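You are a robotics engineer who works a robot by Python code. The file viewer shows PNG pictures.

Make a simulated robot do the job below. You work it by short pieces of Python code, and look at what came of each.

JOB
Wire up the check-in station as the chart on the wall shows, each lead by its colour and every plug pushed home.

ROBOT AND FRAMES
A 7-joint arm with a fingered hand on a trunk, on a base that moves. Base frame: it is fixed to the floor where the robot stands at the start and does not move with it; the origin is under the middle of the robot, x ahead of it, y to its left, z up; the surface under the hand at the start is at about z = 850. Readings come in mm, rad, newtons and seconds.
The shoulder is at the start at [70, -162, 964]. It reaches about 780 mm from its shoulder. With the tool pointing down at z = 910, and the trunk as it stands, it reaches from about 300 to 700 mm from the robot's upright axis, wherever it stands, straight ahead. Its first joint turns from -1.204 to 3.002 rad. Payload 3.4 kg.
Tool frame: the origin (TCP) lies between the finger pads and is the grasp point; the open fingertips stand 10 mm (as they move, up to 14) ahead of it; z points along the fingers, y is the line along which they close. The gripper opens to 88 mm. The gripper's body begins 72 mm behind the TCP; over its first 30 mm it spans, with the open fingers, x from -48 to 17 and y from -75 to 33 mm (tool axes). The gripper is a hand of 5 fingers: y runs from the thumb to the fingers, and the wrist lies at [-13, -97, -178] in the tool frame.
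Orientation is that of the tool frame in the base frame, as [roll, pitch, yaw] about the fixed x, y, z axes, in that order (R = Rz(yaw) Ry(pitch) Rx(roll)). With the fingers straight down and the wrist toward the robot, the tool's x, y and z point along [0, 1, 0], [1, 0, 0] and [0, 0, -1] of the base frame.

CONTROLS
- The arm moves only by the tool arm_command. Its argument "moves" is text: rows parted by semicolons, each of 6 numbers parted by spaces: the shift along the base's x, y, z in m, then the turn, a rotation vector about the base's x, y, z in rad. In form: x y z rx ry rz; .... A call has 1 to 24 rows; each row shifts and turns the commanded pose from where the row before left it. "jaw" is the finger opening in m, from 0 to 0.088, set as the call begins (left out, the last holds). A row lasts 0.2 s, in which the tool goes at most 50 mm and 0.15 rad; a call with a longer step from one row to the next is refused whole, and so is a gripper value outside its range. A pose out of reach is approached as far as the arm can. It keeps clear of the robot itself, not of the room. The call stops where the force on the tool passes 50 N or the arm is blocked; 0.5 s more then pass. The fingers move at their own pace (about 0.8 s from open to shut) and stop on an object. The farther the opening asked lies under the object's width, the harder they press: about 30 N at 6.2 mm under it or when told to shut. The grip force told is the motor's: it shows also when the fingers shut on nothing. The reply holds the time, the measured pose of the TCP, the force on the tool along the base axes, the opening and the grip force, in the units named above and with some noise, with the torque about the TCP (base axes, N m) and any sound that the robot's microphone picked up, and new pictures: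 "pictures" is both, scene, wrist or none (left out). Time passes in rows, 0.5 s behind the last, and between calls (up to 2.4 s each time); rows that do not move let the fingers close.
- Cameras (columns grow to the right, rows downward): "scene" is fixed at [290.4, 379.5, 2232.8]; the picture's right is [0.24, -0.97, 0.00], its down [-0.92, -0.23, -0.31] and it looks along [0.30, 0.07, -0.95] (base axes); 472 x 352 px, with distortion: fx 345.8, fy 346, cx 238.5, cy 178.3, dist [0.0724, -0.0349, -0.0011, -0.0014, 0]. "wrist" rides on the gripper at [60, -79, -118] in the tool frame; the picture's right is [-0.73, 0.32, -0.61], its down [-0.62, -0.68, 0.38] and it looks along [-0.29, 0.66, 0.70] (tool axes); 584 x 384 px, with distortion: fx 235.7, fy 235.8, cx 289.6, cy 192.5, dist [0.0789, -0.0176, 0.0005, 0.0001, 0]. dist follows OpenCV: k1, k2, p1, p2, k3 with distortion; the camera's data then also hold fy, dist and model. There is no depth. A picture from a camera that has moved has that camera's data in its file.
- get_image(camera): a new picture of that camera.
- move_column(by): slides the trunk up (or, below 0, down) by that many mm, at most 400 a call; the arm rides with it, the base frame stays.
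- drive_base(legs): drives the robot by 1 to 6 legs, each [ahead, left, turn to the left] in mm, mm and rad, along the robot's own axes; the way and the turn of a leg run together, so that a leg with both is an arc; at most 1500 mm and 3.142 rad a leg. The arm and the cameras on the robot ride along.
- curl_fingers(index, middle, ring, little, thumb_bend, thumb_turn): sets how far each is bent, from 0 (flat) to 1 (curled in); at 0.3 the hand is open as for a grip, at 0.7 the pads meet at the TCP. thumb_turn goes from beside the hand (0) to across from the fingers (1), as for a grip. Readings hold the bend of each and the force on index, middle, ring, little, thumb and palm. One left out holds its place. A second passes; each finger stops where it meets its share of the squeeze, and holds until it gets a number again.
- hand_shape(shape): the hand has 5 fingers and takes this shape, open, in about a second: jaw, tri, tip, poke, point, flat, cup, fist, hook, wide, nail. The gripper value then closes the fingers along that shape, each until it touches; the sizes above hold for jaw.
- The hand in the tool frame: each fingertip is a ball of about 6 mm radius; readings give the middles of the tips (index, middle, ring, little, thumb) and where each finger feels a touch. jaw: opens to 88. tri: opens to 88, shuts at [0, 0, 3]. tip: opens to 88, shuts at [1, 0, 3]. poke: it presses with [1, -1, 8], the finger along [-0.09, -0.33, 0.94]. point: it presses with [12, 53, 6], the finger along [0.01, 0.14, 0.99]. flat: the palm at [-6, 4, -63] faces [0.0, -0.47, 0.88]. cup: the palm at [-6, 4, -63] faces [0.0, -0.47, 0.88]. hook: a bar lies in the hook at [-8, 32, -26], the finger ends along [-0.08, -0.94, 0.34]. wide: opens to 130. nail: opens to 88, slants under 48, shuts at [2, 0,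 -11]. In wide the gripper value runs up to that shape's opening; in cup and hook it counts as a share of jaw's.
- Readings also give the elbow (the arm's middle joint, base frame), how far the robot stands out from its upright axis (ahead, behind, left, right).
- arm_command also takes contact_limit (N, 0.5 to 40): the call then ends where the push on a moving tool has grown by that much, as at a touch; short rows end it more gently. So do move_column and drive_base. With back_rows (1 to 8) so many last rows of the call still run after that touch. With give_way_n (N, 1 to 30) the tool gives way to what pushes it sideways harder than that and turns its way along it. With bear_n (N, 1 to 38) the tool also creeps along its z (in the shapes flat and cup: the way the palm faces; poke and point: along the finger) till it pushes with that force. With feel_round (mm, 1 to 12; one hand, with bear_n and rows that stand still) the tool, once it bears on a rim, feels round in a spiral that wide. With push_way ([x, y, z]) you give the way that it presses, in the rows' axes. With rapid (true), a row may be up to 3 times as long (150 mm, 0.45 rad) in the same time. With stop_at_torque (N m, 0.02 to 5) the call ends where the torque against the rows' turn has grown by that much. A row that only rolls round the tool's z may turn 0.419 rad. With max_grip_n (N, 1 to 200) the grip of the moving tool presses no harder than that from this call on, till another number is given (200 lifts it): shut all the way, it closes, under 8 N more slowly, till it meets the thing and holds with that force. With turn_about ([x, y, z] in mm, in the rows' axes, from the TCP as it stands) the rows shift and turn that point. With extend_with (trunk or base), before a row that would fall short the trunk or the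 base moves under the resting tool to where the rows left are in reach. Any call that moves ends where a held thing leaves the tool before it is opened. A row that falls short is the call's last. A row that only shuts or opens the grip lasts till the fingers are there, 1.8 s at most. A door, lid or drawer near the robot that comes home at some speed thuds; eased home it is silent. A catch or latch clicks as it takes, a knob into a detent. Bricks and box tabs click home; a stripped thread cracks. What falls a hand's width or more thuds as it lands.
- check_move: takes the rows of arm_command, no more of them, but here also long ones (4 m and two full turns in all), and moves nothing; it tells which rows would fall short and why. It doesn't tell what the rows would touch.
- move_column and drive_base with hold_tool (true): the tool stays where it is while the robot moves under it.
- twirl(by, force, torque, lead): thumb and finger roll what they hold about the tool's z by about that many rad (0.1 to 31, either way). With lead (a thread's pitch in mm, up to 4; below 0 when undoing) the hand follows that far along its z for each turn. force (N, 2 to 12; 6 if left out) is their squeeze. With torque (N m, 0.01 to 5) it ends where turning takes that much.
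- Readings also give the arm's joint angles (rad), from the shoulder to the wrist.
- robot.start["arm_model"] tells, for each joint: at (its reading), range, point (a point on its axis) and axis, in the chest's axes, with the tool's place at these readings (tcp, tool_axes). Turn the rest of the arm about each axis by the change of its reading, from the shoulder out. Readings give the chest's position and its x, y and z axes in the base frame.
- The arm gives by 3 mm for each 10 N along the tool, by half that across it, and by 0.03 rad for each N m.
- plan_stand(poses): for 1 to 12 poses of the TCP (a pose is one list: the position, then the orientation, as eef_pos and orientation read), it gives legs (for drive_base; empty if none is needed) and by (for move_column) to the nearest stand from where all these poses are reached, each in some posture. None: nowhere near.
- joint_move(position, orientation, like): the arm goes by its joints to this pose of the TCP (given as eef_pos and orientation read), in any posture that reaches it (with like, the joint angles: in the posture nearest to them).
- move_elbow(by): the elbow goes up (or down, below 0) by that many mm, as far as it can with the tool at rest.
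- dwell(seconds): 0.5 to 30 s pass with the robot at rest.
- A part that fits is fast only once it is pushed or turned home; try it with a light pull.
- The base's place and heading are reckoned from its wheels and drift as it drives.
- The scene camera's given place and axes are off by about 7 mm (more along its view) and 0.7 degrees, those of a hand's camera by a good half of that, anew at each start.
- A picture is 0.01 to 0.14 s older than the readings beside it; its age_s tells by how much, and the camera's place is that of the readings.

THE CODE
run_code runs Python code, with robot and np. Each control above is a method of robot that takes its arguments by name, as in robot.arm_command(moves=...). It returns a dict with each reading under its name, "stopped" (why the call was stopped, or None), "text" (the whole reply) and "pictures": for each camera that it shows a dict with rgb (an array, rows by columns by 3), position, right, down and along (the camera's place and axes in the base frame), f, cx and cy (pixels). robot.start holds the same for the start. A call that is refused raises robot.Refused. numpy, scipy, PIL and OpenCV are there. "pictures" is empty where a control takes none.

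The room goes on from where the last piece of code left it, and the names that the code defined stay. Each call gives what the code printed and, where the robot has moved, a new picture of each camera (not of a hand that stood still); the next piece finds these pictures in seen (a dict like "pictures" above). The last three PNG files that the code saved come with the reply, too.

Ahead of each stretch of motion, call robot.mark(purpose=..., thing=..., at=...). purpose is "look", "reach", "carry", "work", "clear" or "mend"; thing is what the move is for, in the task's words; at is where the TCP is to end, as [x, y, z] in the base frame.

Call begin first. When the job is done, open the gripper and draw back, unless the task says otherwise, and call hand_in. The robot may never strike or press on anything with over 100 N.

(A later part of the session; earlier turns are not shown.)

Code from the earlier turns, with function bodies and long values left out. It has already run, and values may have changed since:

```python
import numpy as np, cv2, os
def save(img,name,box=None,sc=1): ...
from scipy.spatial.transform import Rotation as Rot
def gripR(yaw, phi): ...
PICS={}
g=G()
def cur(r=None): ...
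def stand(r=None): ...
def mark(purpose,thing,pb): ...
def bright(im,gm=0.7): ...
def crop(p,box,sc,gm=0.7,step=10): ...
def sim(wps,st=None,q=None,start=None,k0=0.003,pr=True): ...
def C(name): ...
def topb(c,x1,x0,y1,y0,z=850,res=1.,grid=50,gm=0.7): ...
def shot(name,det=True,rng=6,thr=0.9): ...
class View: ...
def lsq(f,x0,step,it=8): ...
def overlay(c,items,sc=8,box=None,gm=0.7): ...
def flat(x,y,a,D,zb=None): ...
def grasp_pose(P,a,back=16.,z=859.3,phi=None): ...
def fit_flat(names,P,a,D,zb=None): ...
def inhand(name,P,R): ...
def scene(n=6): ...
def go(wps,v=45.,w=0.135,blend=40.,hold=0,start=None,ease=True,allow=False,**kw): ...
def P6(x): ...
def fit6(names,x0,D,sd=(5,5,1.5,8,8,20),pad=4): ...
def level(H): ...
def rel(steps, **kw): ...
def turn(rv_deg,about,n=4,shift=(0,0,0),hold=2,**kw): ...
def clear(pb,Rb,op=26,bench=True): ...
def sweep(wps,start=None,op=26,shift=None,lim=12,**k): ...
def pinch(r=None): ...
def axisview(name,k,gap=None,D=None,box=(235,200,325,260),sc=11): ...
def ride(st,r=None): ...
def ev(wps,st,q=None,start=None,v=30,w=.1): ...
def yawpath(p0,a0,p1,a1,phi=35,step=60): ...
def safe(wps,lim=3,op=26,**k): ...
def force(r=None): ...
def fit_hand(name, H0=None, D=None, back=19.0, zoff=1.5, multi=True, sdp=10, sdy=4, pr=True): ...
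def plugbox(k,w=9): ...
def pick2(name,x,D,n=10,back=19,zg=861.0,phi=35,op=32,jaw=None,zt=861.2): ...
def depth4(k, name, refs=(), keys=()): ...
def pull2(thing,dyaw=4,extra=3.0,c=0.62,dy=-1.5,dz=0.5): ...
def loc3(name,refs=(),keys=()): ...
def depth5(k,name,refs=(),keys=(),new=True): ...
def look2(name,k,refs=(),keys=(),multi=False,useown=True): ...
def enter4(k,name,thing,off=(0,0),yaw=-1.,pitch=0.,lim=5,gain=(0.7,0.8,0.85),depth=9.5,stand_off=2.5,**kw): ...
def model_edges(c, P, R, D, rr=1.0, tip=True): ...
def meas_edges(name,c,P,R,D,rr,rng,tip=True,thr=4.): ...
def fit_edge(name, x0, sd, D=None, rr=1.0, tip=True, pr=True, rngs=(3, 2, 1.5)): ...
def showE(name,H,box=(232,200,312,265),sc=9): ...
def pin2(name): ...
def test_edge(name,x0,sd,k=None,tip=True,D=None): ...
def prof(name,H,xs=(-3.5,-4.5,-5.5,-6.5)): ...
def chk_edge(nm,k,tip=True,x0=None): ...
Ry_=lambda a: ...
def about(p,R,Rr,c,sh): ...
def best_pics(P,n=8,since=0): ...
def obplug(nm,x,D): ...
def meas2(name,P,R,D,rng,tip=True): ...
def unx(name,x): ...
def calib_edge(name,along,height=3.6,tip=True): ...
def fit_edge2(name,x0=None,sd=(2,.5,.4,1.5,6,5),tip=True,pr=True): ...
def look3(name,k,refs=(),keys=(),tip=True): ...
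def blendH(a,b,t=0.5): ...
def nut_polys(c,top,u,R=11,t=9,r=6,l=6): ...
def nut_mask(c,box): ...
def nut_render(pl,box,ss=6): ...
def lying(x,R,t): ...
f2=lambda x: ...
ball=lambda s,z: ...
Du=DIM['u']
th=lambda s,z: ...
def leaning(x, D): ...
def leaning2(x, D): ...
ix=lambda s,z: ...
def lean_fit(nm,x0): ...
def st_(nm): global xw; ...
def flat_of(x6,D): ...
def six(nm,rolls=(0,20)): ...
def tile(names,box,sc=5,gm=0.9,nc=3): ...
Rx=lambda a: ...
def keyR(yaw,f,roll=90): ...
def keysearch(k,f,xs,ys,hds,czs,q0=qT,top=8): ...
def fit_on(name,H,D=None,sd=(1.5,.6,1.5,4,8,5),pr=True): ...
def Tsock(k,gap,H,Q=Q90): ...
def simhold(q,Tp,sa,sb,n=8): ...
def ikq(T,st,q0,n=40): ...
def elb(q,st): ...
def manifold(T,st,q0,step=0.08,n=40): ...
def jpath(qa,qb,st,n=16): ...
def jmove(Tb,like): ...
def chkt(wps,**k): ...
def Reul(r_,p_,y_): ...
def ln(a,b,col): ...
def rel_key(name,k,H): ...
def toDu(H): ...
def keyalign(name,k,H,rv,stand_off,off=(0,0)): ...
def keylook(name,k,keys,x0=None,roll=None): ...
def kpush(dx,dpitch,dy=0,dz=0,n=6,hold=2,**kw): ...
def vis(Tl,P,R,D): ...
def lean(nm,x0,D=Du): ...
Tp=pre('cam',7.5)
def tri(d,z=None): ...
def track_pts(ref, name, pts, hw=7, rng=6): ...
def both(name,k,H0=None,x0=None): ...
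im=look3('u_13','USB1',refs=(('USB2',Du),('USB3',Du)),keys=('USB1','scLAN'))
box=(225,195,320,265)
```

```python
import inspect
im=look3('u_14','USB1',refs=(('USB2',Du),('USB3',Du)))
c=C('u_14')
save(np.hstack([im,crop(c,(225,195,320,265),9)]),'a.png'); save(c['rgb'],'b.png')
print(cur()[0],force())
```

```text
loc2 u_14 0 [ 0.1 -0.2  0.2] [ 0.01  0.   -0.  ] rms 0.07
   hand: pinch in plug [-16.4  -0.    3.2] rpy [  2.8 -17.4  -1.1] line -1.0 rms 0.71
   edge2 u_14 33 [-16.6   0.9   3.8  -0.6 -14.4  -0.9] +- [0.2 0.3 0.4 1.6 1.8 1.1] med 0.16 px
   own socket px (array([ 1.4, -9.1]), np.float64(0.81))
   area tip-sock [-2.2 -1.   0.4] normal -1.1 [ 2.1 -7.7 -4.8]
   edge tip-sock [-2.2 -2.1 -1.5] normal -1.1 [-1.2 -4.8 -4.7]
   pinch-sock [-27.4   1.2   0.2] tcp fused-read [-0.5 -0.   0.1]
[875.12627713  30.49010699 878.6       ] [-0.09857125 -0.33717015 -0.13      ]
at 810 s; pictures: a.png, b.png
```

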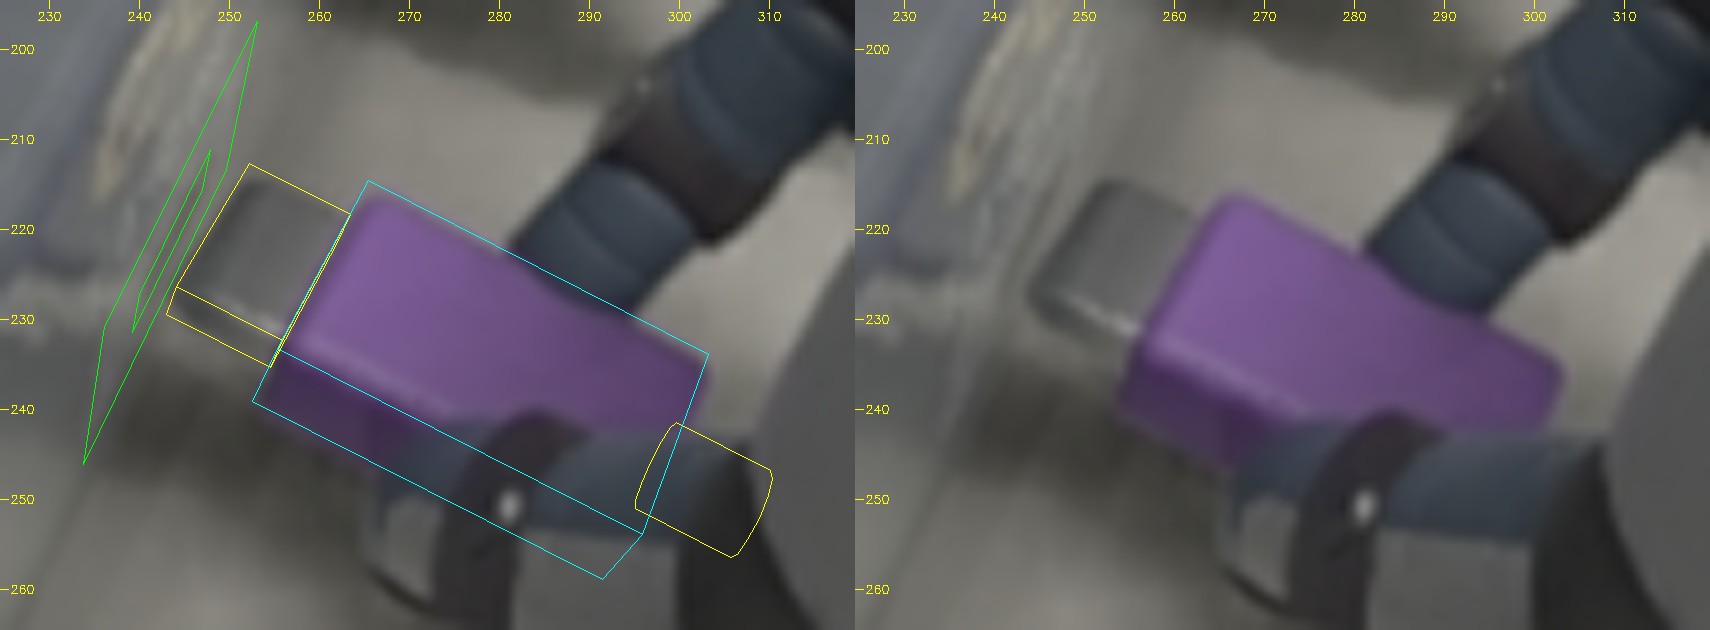

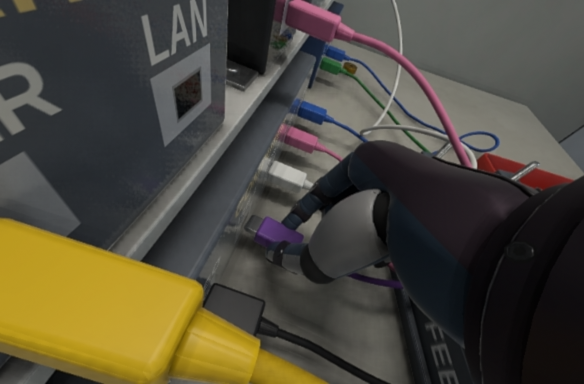

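```python
g.H=blendH(g.Ha,g.He,0.35)
enter4('USB1','u_14','purple plug into USB 1',off=(0.2,-0.2),yaw=-1.5,pitch=-5,lim=4.5,gain=(0,.8,.9),depth=7,stand_off=2.5,pictures='none')
im=depth5('USB1','u_15',refs=(('USB2',Du),('USB3',Du))); save(im,'a.png'); print(force(), g.snap)
```

```text
corr [2.2 1.6 0. ] [0.  1.4 2.9]
t 812.8 tcp [880.6  28.5 880. ] yaw/tilt/roll [-0.9, 23.8, -0.6] F [-3.2 -0.4 -0.7] w 9.4 gf 14.1 q [ 1.    1.45 -1.56  1.    0.94 -0.98  2.34] stop: stopped in row 8: the force on the tool changed by as much as was asked; the commanded pose now lies on the row's line, as far along as the tool got
     touch: [[-0.2, 7.4, 3.5], -, -, -, [-0.5, -9.7, 1.8]]
     joints allow a turn about the tool's z of: [0.524, -1.047]
     stops so far: 1, the hardest at 54 N
     stopped in row 8: the force on the tool changed by as much as was asked; the commanded pose now lies on the row's line, as far along as the tool got
    [14.2, 0.1, 0.0, 0.0, 13.3, 0.0] [0.7, 11.0, 4.3] [-1.4, -13.5, 1.9]
   loc2 u_15 0 [ 0.4  0.  -0. ] [-0.    0.01 -0.  ] rms 0.34
   [2 refs] gap 6.2 depth 2.4 off [-0.4 -0.3] tip [ 2.3 -0.1  0.7] rpy [ 1.  -6.9  1.7] pinch [881.6  29.7 877. ] tcp [880.8  28.8 880.3]
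[-3.2364795  -0.36769618 -0.7       ] False
at 813 s; pictures: scene, wrist, a.png
```

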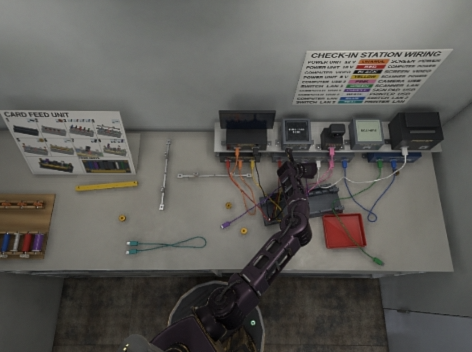

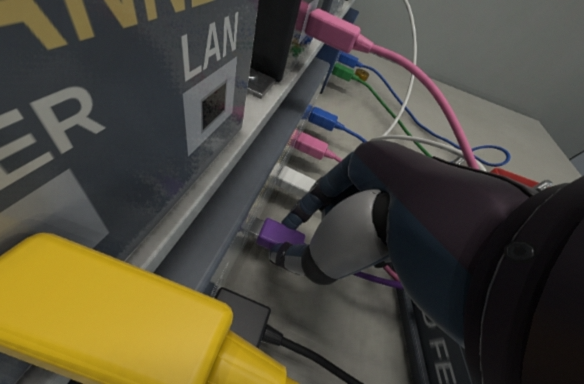

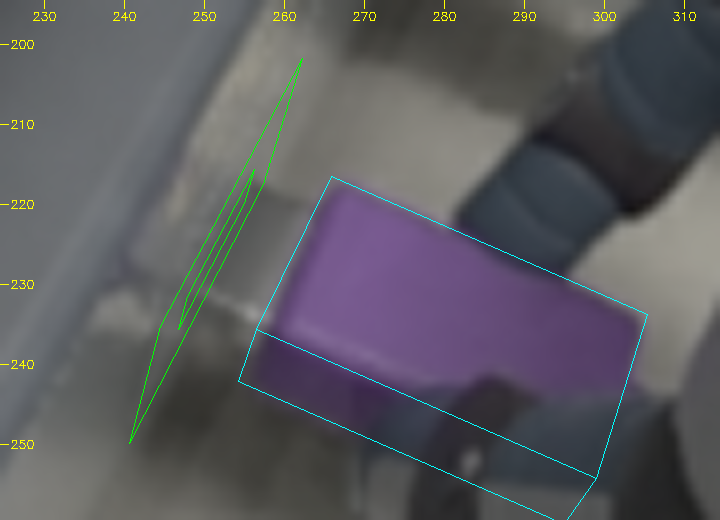

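```python
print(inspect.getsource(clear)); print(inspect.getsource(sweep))
p1,R1=cur(); ab=pinch()[0]
for ty in (0,-1.5,-2.5,-3.5):
    Rr=Rot.from_rotvec(np.radians([0,ty,-3.5])).as_matrix()
    T=(ab+Rr@(p1-ab)+[7,1,1.3],Rr@R1)
    try: print(ty,clear(*T))
    except Exception as e: print(e)
```

```text
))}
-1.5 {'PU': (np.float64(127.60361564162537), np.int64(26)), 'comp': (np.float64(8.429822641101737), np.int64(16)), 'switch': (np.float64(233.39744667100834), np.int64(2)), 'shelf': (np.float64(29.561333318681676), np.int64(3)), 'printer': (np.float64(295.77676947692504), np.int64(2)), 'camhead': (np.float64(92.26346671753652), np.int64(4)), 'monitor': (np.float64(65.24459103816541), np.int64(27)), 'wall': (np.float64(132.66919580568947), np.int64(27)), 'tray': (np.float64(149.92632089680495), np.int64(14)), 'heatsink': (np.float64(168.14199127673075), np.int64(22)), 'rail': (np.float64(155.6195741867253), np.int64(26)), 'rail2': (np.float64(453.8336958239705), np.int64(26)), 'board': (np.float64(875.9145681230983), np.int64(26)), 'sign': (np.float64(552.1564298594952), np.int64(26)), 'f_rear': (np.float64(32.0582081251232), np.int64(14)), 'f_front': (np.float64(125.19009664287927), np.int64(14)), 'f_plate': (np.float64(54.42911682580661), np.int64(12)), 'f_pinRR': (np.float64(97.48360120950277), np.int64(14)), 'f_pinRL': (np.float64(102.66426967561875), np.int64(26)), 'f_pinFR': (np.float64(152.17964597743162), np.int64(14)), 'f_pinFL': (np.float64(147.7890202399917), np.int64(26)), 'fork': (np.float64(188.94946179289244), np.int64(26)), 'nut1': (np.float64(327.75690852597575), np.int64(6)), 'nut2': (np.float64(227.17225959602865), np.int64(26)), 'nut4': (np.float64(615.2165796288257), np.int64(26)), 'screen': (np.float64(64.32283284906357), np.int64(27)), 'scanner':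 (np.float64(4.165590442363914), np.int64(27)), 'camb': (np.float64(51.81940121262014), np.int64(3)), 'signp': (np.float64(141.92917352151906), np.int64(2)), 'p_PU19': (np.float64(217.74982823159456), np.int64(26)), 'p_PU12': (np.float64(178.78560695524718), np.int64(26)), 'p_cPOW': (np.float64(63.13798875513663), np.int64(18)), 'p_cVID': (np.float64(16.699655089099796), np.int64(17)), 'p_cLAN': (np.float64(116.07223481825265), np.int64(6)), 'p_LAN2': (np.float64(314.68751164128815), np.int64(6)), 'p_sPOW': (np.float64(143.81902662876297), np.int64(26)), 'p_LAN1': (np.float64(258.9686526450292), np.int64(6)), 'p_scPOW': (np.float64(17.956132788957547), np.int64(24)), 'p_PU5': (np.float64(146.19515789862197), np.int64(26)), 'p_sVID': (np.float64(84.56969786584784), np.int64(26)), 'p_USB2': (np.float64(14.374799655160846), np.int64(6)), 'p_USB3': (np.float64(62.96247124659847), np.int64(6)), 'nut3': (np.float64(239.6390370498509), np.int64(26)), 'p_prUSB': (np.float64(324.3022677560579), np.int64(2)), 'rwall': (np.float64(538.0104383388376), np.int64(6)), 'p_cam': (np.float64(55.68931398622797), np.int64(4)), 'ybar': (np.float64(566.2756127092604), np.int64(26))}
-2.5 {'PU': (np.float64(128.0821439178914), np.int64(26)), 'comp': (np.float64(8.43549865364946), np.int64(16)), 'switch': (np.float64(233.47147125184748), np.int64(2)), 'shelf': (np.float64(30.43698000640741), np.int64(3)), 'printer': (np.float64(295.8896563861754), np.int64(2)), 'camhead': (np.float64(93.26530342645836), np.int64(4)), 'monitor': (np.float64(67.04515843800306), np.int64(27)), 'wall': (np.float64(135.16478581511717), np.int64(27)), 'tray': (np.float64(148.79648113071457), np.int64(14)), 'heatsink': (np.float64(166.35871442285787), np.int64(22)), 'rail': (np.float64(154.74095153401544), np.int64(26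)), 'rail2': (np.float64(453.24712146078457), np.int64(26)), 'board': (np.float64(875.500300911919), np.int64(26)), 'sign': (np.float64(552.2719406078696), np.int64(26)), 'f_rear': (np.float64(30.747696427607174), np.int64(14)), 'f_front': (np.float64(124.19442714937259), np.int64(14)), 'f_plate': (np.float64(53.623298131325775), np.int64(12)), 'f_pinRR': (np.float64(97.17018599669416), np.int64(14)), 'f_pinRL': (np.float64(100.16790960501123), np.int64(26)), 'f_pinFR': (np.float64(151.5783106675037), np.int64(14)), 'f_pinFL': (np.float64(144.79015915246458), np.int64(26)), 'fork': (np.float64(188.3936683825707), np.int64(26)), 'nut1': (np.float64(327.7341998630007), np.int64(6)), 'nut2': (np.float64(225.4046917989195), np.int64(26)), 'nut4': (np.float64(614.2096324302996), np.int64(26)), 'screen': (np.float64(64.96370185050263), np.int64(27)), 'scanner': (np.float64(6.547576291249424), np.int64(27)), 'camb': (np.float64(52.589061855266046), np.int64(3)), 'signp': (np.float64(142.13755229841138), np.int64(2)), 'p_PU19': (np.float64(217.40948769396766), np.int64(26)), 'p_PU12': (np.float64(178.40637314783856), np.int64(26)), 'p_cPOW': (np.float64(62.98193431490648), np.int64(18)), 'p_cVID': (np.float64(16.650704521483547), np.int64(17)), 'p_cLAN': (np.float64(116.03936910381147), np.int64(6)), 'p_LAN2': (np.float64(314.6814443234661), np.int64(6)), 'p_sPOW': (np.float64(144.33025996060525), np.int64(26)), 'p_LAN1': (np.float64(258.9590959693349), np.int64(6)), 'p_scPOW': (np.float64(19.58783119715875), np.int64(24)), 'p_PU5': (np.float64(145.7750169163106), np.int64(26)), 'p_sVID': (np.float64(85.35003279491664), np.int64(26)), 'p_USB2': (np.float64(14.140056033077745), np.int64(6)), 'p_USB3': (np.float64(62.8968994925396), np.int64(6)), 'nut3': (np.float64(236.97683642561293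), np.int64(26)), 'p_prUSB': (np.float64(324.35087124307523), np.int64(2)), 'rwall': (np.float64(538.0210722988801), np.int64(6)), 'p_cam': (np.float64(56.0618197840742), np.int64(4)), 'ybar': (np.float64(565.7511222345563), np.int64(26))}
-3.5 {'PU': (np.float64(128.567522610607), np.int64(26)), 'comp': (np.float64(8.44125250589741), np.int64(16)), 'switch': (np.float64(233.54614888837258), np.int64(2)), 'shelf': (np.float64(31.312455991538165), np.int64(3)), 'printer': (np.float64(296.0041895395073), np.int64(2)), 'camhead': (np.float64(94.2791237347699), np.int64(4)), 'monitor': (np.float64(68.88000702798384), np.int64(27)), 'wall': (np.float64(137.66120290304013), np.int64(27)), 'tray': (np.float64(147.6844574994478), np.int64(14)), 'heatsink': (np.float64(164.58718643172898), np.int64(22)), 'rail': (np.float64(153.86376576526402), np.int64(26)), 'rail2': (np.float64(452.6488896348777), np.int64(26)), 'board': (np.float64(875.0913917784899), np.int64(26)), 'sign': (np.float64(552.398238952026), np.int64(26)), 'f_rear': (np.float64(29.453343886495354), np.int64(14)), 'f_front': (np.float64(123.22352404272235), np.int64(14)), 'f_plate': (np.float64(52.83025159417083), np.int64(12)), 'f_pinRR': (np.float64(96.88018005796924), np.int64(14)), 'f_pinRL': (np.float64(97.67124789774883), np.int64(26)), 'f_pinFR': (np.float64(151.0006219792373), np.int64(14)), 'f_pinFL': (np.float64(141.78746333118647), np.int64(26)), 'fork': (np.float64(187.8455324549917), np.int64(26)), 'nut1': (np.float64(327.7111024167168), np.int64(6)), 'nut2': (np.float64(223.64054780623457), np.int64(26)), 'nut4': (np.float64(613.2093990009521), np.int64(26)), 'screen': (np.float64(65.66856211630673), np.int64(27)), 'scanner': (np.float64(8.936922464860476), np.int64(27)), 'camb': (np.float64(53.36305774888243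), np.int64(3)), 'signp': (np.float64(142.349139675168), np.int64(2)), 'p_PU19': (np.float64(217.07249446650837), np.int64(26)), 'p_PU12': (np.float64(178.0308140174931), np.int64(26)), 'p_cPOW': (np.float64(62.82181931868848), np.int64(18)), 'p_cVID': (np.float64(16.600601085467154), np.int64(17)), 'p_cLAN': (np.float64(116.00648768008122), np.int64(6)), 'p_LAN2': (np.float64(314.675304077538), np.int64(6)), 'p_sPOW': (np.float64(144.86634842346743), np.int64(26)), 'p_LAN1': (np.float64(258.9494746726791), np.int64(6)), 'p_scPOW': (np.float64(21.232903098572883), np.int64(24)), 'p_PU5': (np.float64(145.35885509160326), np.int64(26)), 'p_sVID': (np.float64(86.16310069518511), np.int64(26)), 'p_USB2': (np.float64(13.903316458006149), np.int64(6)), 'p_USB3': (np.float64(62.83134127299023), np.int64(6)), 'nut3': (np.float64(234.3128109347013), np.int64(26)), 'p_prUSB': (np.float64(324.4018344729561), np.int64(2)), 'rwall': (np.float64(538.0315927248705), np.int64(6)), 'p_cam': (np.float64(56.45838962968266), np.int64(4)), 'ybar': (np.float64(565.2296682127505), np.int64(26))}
at 813 s; pictures: none, as the robot has not moved
```

```python
mark('work','purple plug: push home in USB 1',cur()[0]+[7,1,0])
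r=turn([0,-2.8,-3.5],pinch()[0],n=7,shift=(11.0,1,1.0),hold=2,contact_limit=14,max_grip_n=15,jaw=0.0,pictures='none')
print('snap' in r['text'], pinch()[0].round(1))
im=depth5('USB1','u_16',refs=(('USB2',Du),('USB3',Du))); save(im,'a.png'); print(force())
```

```text
t 814.7 tcp [888.7  30.3 882.7] yaw/tilt/roll [-4.5, 26.5, -0.2] F [-9.7 -1.8  0.2] w 9.0 gf 15.2 q [ 1.    1.41 -1.55  0.95  0.93 -1.    2.4 ] stop: None
     mean force: [-9.42, -3.11, 0.32]
     touch: [[0.1, 7.7, 3.8], -, -, -, [-1.4, -8.8, 1.7]]
     joints allow a turn about the tool's z of: [0.524, -1.222]
     heard: snap
     stops so far: 1, the hardest at 54 N
    [14.8, 0.0, 0.0, 0.1, 13.9, 0.1] [0.1, 11.0, 3.6] [-0.5, -11.8, 2.0] M [-0.025  0.077  0.   ]
True [889.8  30.6 880.1]
   loc2 u_16 0 [ 0.4 -0.   0. ] [ 0.    0.01 -0.01] rms 0.13
   [2 refs] gap -2.7 depth 11.3 off [-0.1  1.9] tip [11.2 -0.5  3. ] rpy [ 1.6 -7.3 -2.7] pinch [889.8  30.6 880.1] tcp [888.7  30.1 882.3]
[-9.8488091  -1.18720649  0.32      ]
at 815 s; pictures: scene, wrist, a.png
```

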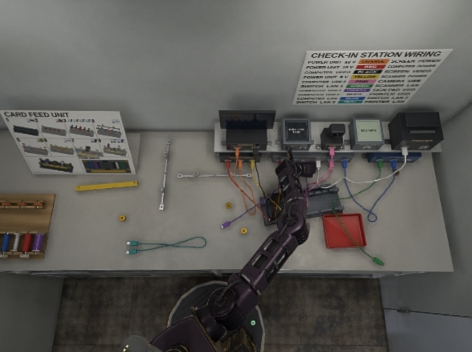

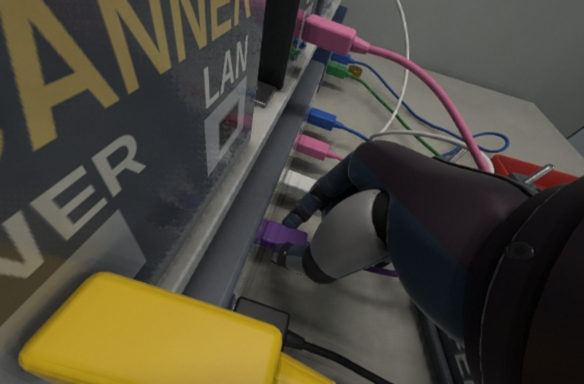

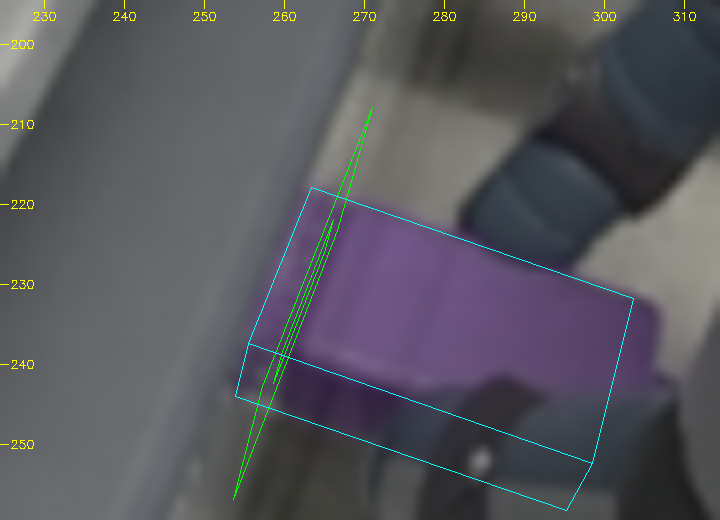

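```python
pull2('purple plug in USB 1',dyaw=3.5,extra=3,dy=-1,dz=0)
shot('u_17',det=False); loc3('u_17',(('USB2',Du),('USB3',Du))); save(axisview('u_17','USB1',0.9,box=(225,195,315,260),sc=8),'a.png')
```

```text
t 816.0 tcp [884.7  29.9 881.5] yaw/tilt/roll [-0.9, 26.9, -0.4] F [ 1.5 -1.4 -0.8] w 8.9 gf 15.1 q [ 0.98  1.47 -1.56  1.04  0.9  -0.95  2.42] stop: None
     mean force: [1.83, -1.34, -0.04]
     touch: [[1.1, 8.3, 4.1], -, -, -, [2.8, -8.3, 2.6]]
     joints allow a turn about the tool's z of: [0.524, -1.222]
     stops so far: 1, the hardest at 54 N
    [14.7, 0.0, 0.0, 0.0, 13.6, 0.0] [0.1, 11.0, 3.6] [3.7, -13.6, 2.0] M [-0.045 -0.022  0.08 ]
   pinch [887.7  31.1 879.9] line -6.6
   PULL [ 1.5 -1.7 -0. ] pinch moved -2.1
   loc2 u_17 0 [ 0.5  0.1 -0.1] [-0.01  0.01 -0.01] rms 0.24
at 816 s; pictures: scene, wrist, a.png
```

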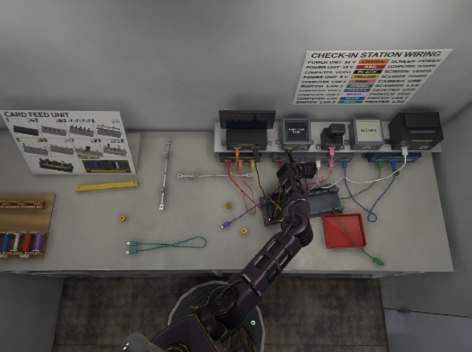

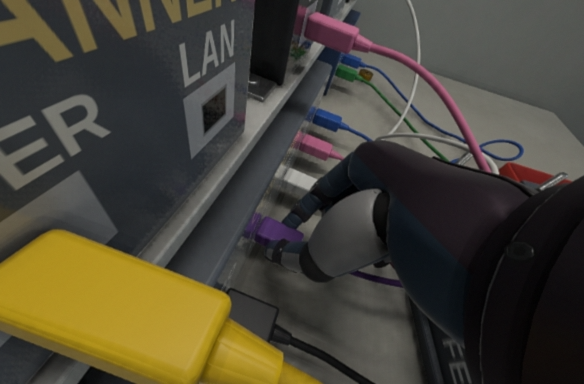

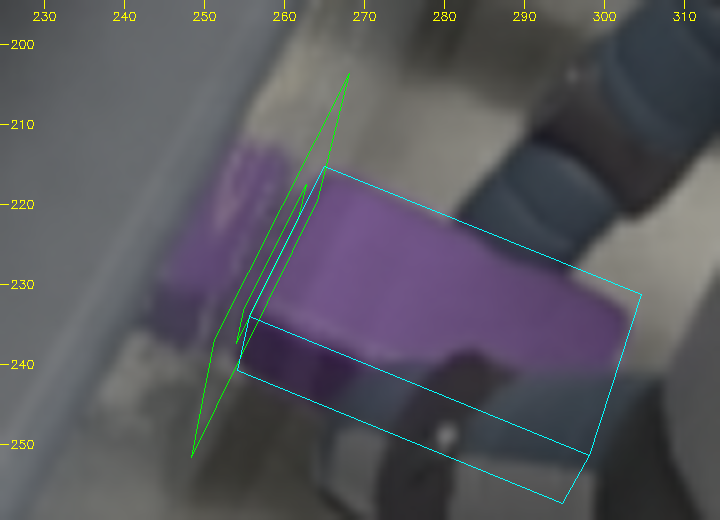

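```python
sc=scene(6); save(topb(sc,950,450,500,-350,res=0.7),'a.png')
p1,R1=cur()
for W in ([(p1+[-14,0,18],R1),(p1+[-60,0,70],R1),(p1+[-110,20,110],R1)],):
    sweep(W,op=26); print(chkt(W))
```

```text
clearance: all over 12
every row is in reach
fingertips at the last pose, as now bent (base frame): [[736.0, 190.0, 988.0], [704.0, 197.0, 1033.0], [689.0, 197.0, 1031.0], [677.0, 196.0, 1031.0], [733.0, 214.0, 991.0]]
at 816 s; pictures: scene, wrist, a.png
```

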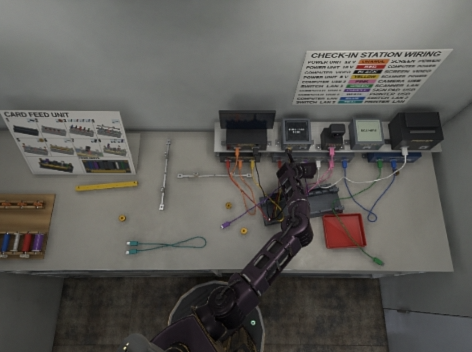

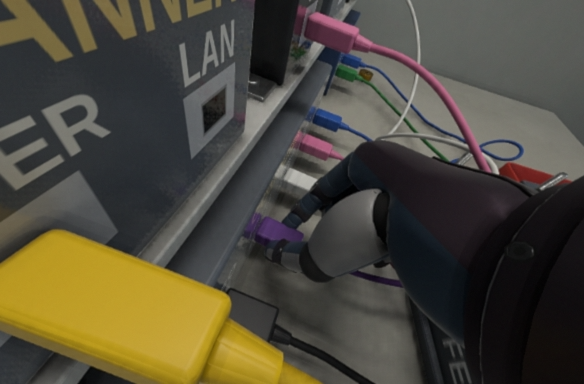

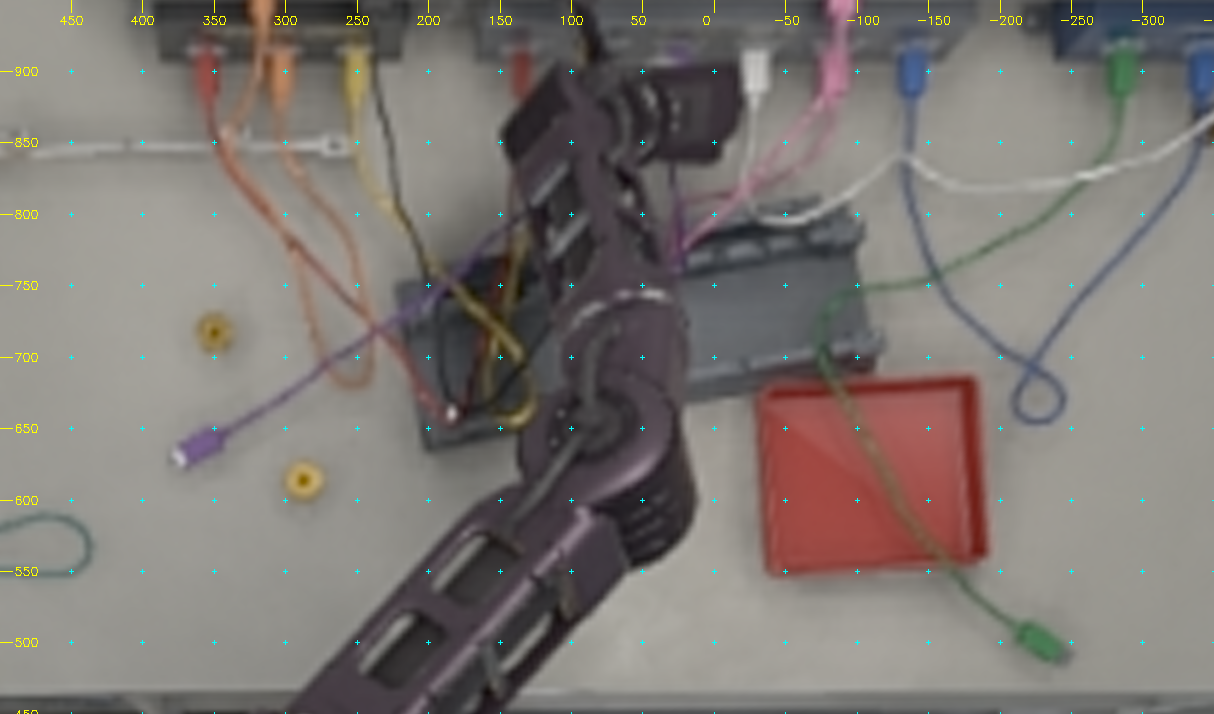

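```python
p1,R1=cur()
mark('clear','purple plug in USB 1',p1+[-60,0,70])
rel([(1,0,0.3),(0,0,0)],jaw=0.026,pictures='none')
p1,R1=cur()
go([(p1+[-12,0,18],R1),(p1+[-55,0,70],R1)],v=30,blend=10,pictures='none')
plugbox('USB1')
shot('u_18',det=True); c=C('u_18'); save(bright(c['rgb'],0.8).astype(np.uint8),'a.png')
```

```text
t 817.1 tcp [884.6  29.7 881.6] yaw/tilt/roll [-0.9, 26.6, -0.5] F [ 0.2 -1.3  0. ] w 26.4 gf 0.1 q [ 0.98  1.47 -1.56  1.03  0.9  -0.95  2.42] stop: None
     joints allow a turn about the tool's z of: [0.524, -1.222]
     stops so far: 1, the hardest at 54 N
    [0.1, 0.1, 0.1, 0.1, 0.1, 0.0] [-0.5, 19.6, 3.5] [1.2, -19.6, 3.9]
t 818.6 tcp [828.6  30.6 951.2] yaw/tilt/roll [-1.0, 26.8, -0.4] F [0.2 0.1 0. ] w 25.5 gf 0.1 q [ 1.02  1.76 -1.47  1.49  0.85 -1.15  2.47] stop: None
     joints allow a turn about the tool's z of: [0.524, -2.793]
     stops so far: 1, the hardest at 54 N
u_18  cVID(-1.5,-2.8|0.24) USB1(-2.0,-2.5|0.33) USB2(-3.8,1.8|0.18) USB3(-0.5,6.0|0.26) cLAN(-4.2,-4.5|0.36) scLAN(-1.5,-1.8|0.95) cam(-2.5,-5.8|0.32) sign(-5.0,-1.8|0.92)
at 819 s; pictures: scene, wrist, a.png
```

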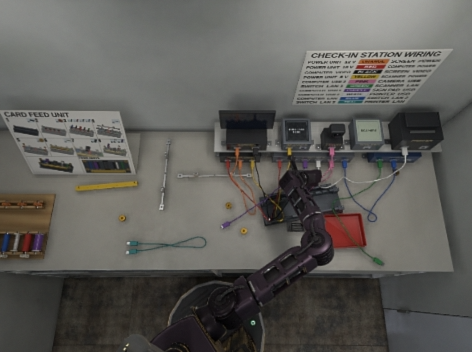

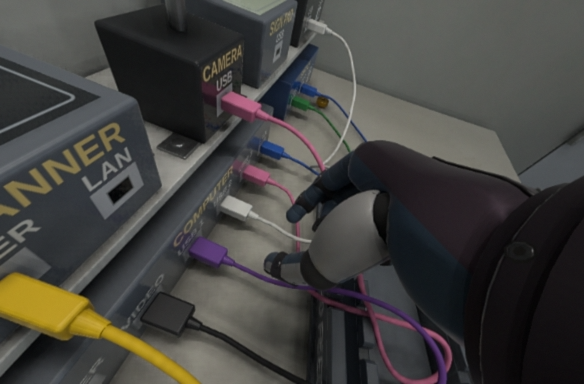

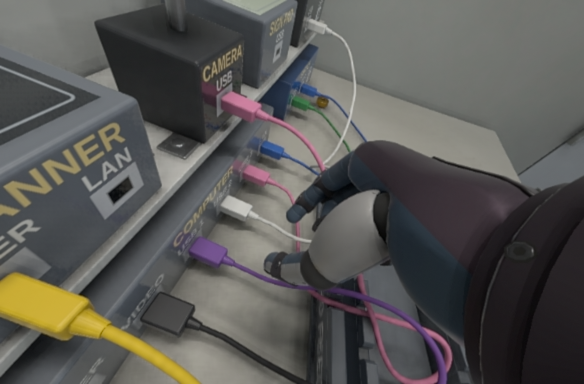

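```python
sc=scene(8); PICS_sc=sc
save(np.hstack([topb(sc,720,560,440,260,res=0.25,grid=20,z=855),]),'a.png'); save(topb(sc,950,450,500,-350,res=0.7),'b.png')
print(stand(),g.r['joint angles'])
```

```text
(np.float64(186.83653982843003), np.float64(430.1831986619517), np.float64(36.7313360837192), 1193.4) [1.021, 1.759, -1.471, 1.491, 0.85, -1.152, 2.466]
at 819 s; pictures: a.png, b.png
```

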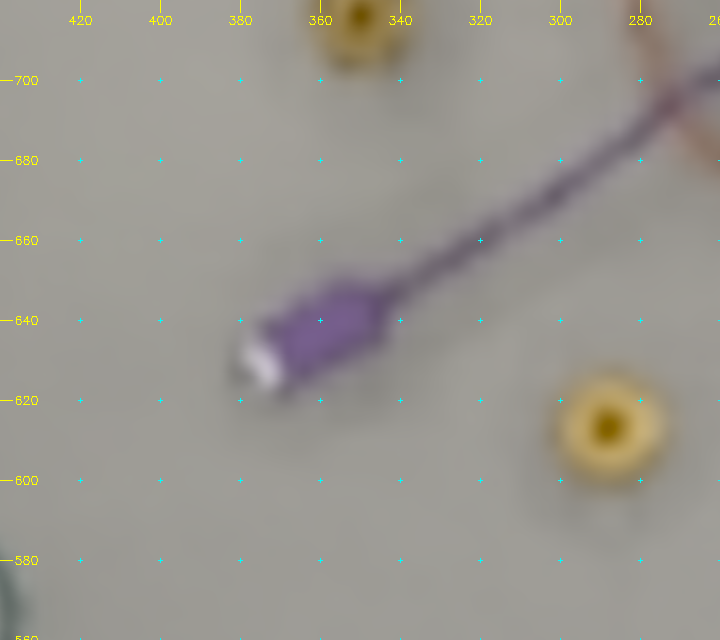

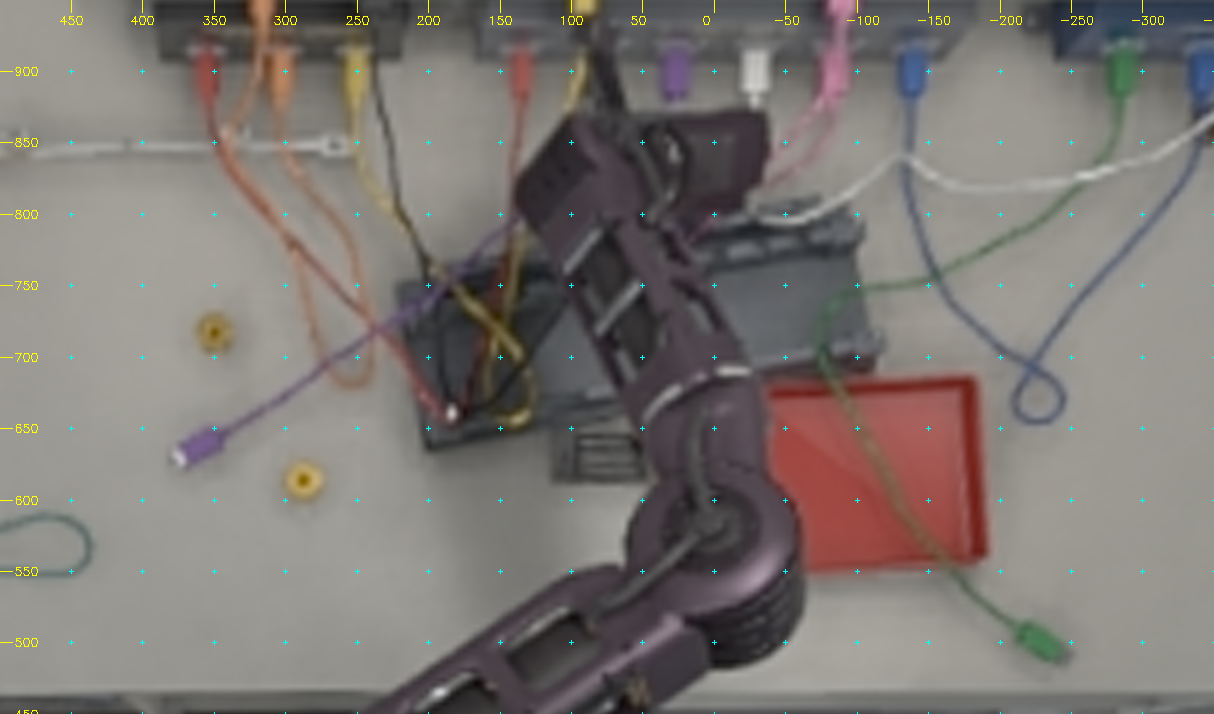

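```python
P=(631.5,371); a=119
def lookpose(P,a,phi=35,back=18,up=24):
    G=grasp_pose([P[0],P[1],0],a,back,861.3,phi); dd=np.array([np.cos(np.radians(a)),np.sin(np.radians(a)),0]); rr=np.array([dd[1],-dd[0],0])
    return G,(G[0]+[0,0,up]-4*dd-7*rr,G[1])
G,Lk=lookpose(P,a)
p1,R1=cur()
for st in [stand(),(186,480,36.7,1193),(186,540,36.7,1193),(150,480,36.7,1193),(120,450,40,1193),(186,430,45,1193),(186,430,28,1193)]:
    s=ride(st)
    wps=[(s[0]+[-40,0,50],s[1])]+yawpath(s[0]+[-40,0,50],0,Lk[0]+[0,0,90],a,step=40)+[Lk,G]
    o=ev(wps,st); print(np.round(st),len(o)==len(wps),[ (round(k[0],1),round(k[1],2),round(k[2],2)) for k in o],o[-1][3].round(2))
```

```text
[ 187.  430.   37. 1193.] True [(0.0, np.float64(0.18), np.float64(1.47)), (0.0, np.float64(0.19), np.float64(1.7)), (np.float64(0.0), np.float64(0.3), np.float64(2.13)), (np.float64(0.0), np.float64(0.3), np.float64(2.2)), (np.float64(0.0), np.float64(0.31), np.float64(2.06)), (np.float64(0.0), np.float64(0.46), np.float64(2.0))] [ 1.17  1.75 -2.03  2.    0.32  0.13  1.66]
[ 186.  480.   37. 1193.] True [(0.0, np.float64(0.18), np.float64(1.47)), (0.0, np.float64(0.19), np.float64(1.7)), (np.float64(0.0), np.float64(0.31), np.float64(2.08)), (np.float64(0.0), np.float64(0.32), np.float64(2.09)), (np.float64(0.0), np.float64(0.42), np.float64(1.95)), (np.float64(0.0), np.float64(0.56), np.float64(1.9))] [ 1.04  1.82 -1.97  1.9   0.31  0.31  1.64]
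[ 186.  540.   37. 1193.] True [(0.0, np.float64(0.18), np.float64(1.47)), (0.0, np.float64(0.19), np.float64(1.7)), (np.float64(0.0), np.float64(0.29), np.float64(1.99)), (np.float64(0.0), np.float64(0.3), np.float64(1.93)), (np.float64(0.0), np.float64(0.42), np.float64(1.79)), (np.float64(0.0), np.float64(0.56), np.float64(1.74))] [ 0.99  1.87 -2.01  1.74  0.3   0.53  1.62]
[ 150.  480.   37. 1193.] True [(0.0, np.float64(0.18), np.float64(1.47)), (0.0, np.float64(0.19), np.float64(1.7)), (np.float64(0.0), np.float64(0.36), np.float64(2.04)), (np.float64(0.0), np.float64(0.38), np.float64(1.96)), (np.float64(0.0), np.float64(0.52), np.float64(1.82)), (np.float64(0.0), np.float64(0.69), np.float64(1.77))] [ 0.75  1.74 -1.68  1.77  0.35  0.38  1.68]
[ 120  450   40 1193] True [(0.0, np.float64(0.18), np.float64(1.47)), (0.0, np.float64(0.18), np.float64(1.71)), (np.float64(0.0), np.float64(0.39), np.float64(2.03)), (np.float64(0.0), np.float64(0.41), np.float64(1.91)), (np.float64(0.0), np.float64(0.55), np.float64(1.77)), (np.float64(0.0), np.float64(0.74), np.float64(1.71))] [ 0.67  1.71 -1.57  1.71  0.37  0.37  1.72]
[ 186  430   45 1193] True [(0.0, np.float64(0.17), np.float64(1.47)), (0.0, np.float64(0.17), np.float64(1.71)), (np.float64(0.0), np.float64(0.27), np.float64(2.15)), (np.float64(0.0), np.float64(0.27), np.float64(2.19)), (np.float64(0.0), np.float64(0.32), np.float64(2.05)), (np.float64(0.0), np.float64(0.32), np.float64(1.99))] [ 1.37  1.97 -2.25  1.99  0.11  0.19  1.82]
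[ 186  430   28 1193] True [(0.0, np.float64(0.2), np.float64(1.47)), (0.0, np.float64(0.21), np.float64(1.68)), (np.float64(0.0), np.float64(0.31), np.float64(2.11)), (np.float64(0.0), np.float64(0.3), np.float64(2.18)), (0.0, np.float64(0.33), np.float64(2.04)), (np.float64(0.1), np.float64(0.39), np.float64(1.98))] [-0.76  1.61 -0.04  1.98 -0.18  0.09  2.19]
at 819 s; pictures: none, as the robot has not moved
```

```python
p1,R1=cur()
w0=(p1+[-45,15,55],gripR(5,30))
wps=[w0]+yawpath(w0[0],5,Lk[0]+[5,-10,120],a,step=40)+[Lk]
print([w[0].round() for w in wps])
sim(wps+[G]); sweep(wps+[G],op=34,lim=25); print(chkt(wps)[:200])
```

```text
[array([ 784.,   46., 1006.]), array([ 736.,  143., 1006.]), array([ 689.,  241., 1006.]), array([ 641.,  338., 1005.]), array([636., 348., 885.])]
   [ 784.   46. 1006.] err 0.0 marg 0.28 [ 1.02  2.   -1.43  1.81  0.83 -1.13  2.48] elbow [ 444.   57. 1251.] low 1211.0
   [ 736.  143. 1006.] err 0.0 marg 0.28 [ 1.07  2.23 -1.59  2.14  0.56 -0.6   2.34] elbow [ 379.   46. 1274.] low 1252.0
   [ 689.  241. 1006.] err 0.0 marg 0.30 [ 0.85  2.25 -1.53  2.2   0.49 -0.07  2.06] elbow [ 389.   59. 1308.] low 1274.0
   [ 641.  338. 1005.] err 0.0 marg 0.31 [ 0.45  2.15 -1.2   2.19  0.3   0.31  1.97] elbow [ 457.   91. 1331.] low 1308.0
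   [636. 348. 885.] err 0.0 marg 0.32 [ 0.88  1.82 -1.75  2.06  0.38  0.15  1.63] elbow [ 490.   73. 1220.] low 1220.0
   [640. 355. 861.] err 0.0 marg 0.46 [ 1.07  1.75 -1.95  2.    0.48  0.14  1.51] elbow [ 500.   78. 1198.] low 1198.0
   clearance: {'nut2': (14, 9, [640.0, 355.0, 861.0]), 'nut3': (22, 18, [640.0, 355.0, 861.0])}
every row is in reach
fingertips at the last pose, as now bent (base frame): [[552.0, 479.0, 882.0], [555.0, 441.0, 913.0], [563.0, 429.0, 910.0], [569.0, 420.0, 910.0], [523.0, 454.0, 882.0]]
at 819 s; pictures: scene, wrist
```

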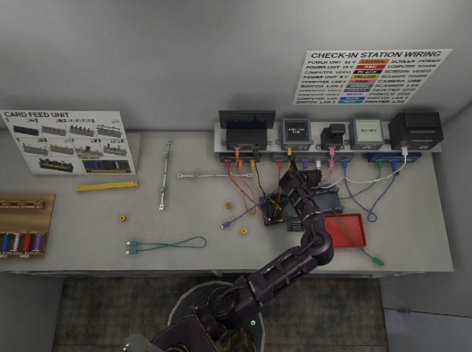

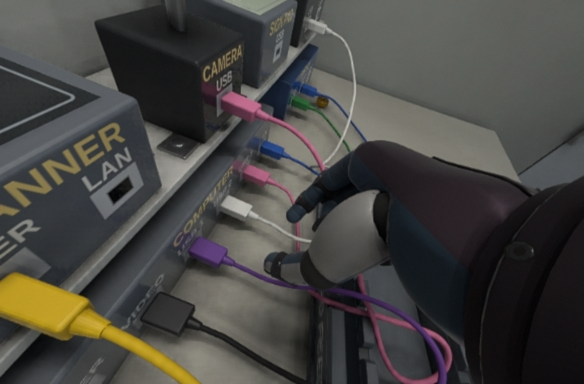

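```python
G,Lk=lookpose(P,a,up=28)
wps=[(w0[0]+[0,0,8],w0[1])]+yawpath(w0[0]+[0,0,8],5,Lk[0]+[5,-10,105],a,step=40)+[Lk]
safe(wps,op=32)
mark('reach','purple lead, second plug',G[0])
go(wps,jaw=0.032,hold=1,pictures='none')
shot('v_1',det=False); c=C('v_1')
x,e=fit_flat(['v_1'],P,a,Du); print(x.round(1),e)
x6,e6=fit6(['v_1'],np.r_[x[0],x[1],g.zb+4.5,0,0,x[2]],Du); print(x6.round(1),e6)
save(np.hstack([overlay(c,[flat(*x,Du)+(Du,)]),overlay(c,[P6(x6)+(Du,)])]),'a.png')
```

```text
clearance: all over 12
t 824.0 tcp [636.9 348.5 890.1] yaw/tilt/roll [119.0, 35.0, 0.1] F [ 0.4  0.2 -0.1] w 30.4 gf 0.1 q [ 0.75  1.83 -1.62  2.09  0.49  0.15  1.55] stop: None
     joints allow a turn about the tool's z of: [1.745, -1.571]
     stops so far: 1, the hardest at 54 N
[629.5 372.  122.1] 0.7634602295973139
[630.4 372.3 854.   -2.2  15.3 113.7] 0.6999157140505505
at 824 s; pictures: scene, wrist, a.png
```

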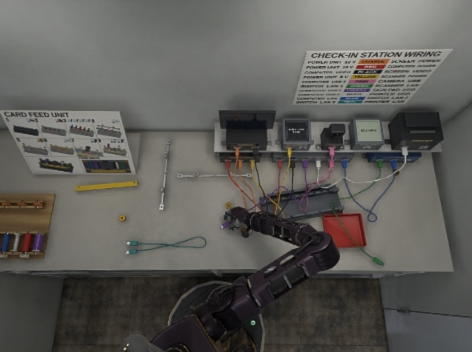

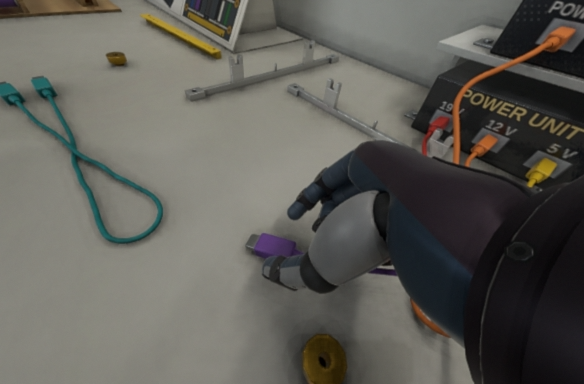

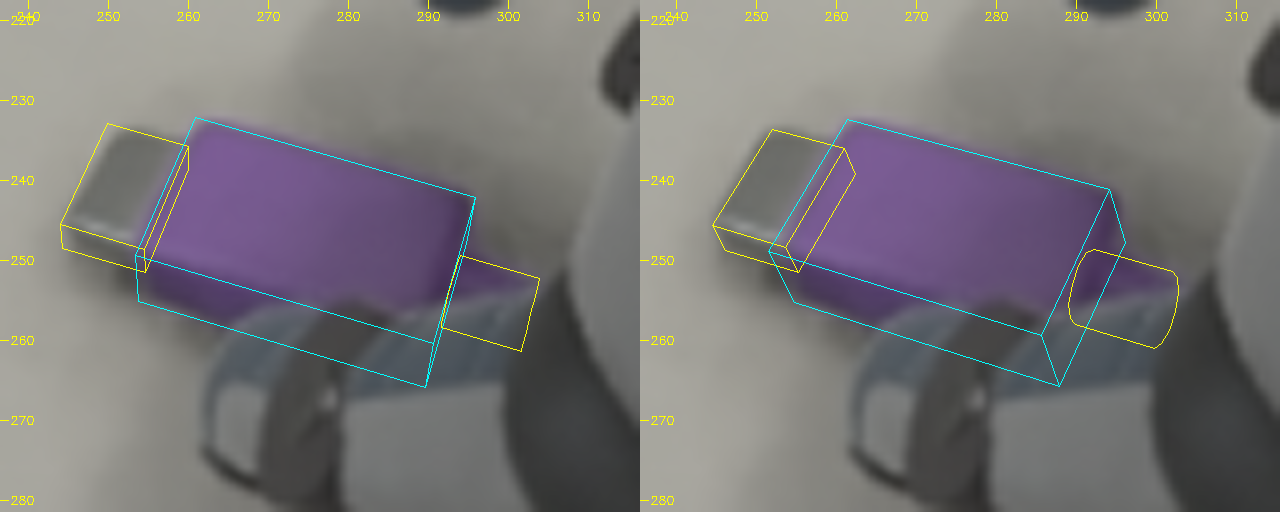

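```python
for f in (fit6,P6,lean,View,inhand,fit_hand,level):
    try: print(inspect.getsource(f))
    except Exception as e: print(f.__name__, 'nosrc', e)
save(crop(c,(235,220,320,275),12),'a.png')
```

```text
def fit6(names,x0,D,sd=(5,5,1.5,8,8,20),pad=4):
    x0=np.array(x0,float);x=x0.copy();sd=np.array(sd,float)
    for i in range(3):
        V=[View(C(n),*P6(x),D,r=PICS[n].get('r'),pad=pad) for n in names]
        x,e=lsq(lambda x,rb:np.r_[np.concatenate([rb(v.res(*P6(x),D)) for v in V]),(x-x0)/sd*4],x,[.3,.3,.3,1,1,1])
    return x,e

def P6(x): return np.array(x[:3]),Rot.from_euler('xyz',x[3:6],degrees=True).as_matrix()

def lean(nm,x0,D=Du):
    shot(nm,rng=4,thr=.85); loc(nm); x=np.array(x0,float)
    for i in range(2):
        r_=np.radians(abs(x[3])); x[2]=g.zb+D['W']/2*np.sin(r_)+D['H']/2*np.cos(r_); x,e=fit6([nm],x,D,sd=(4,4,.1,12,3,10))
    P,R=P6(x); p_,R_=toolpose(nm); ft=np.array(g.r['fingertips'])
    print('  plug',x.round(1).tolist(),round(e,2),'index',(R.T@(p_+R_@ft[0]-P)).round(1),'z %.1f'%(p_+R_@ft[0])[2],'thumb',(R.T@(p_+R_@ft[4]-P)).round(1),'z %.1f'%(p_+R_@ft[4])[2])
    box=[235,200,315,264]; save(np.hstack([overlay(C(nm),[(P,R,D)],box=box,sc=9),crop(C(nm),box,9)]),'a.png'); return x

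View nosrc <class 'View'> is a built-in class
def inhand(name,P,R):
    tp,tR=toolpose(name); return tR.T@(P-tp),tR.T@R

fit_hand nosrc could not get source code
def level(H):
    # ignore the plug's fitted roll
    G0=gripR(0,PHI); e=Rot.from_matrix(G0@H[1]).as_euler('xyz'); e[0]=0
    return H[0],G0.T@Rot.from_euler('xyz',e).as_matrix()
at 824 s; pictures: a.png
```

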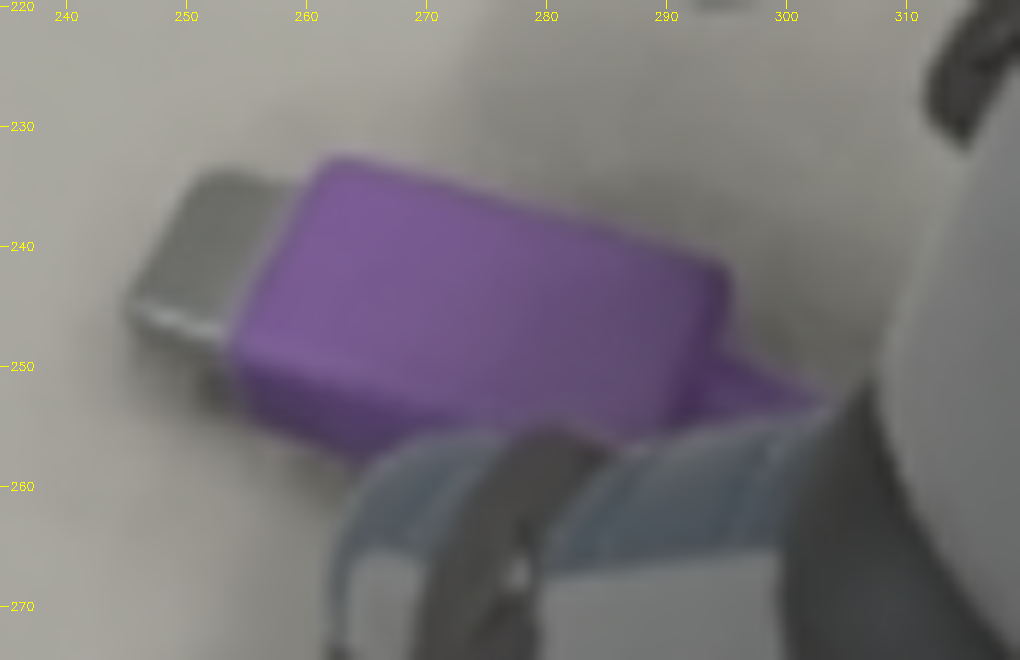

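```python
def pitched(x,th,D=Du,roll=0):
    t=np.radians(th); zc=g.zb+max(D['H']/2*np.cos(t),D['th']/2*np.cos(t)+D['tl']*np.sin(t))
    return np.array([x[0],x[1],zc]),Rot.from_euler('xyz',[roll,th,x[2]],degrees=True).as_matrix()
def fit_pitch(nm,x0,th,D=Du,cams=None):
    x=np.array(x0,float)
    for i in range(2):
        V=[View(C(nm),*pitched(x,th,D),D,r=PICS[nm].get('r'))] if cams is None else [View(c_,*pitched(x,th,D),D) for c_ in cams]
        x,e=lsq(lambda x,rb:np.concatenate([rb(v.res(*pitched(x,th,D),D)) for v in V]),x,[.3,.3,1])
    return x,e
for th in (0,4,8,12,15,18):
    xx,e=fit_pitch('v_1',[630,372,118],th)
    try: xs,es=fit_pitch(None,[631,371,118],th,cams=[PICS_sc])
    except Exception as ex: xs,es=np.zeros(3),-1
    print(th,xx.round(1),round(e,3),'scene',xs.round(1),round(es,3))
```

```text
0 [629.5 372.  121.8] 0.763 scene [630.1 371.4 117.9] 0.393
4 [629.6 371.8 119.8] 0.745 scene [630.9 371.  117.1] 0.433
8 [629.7 371.7 117.5] 0.725 scene [630.1 369.7 119.3] 0.438
12 [629.8 371.6 115.5] 0.708 scene [630.8 369.7 117.4] 0.434
15 [629.8 371.6 113.7] 0.696 scene [630.7 369.3 117.3] 0.433
18 [629.7 371.3 112. ] 0.694 scene [630.7 369.  117.4] 0.431
at 824 s; pictures: none, as the robot has not moved
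```

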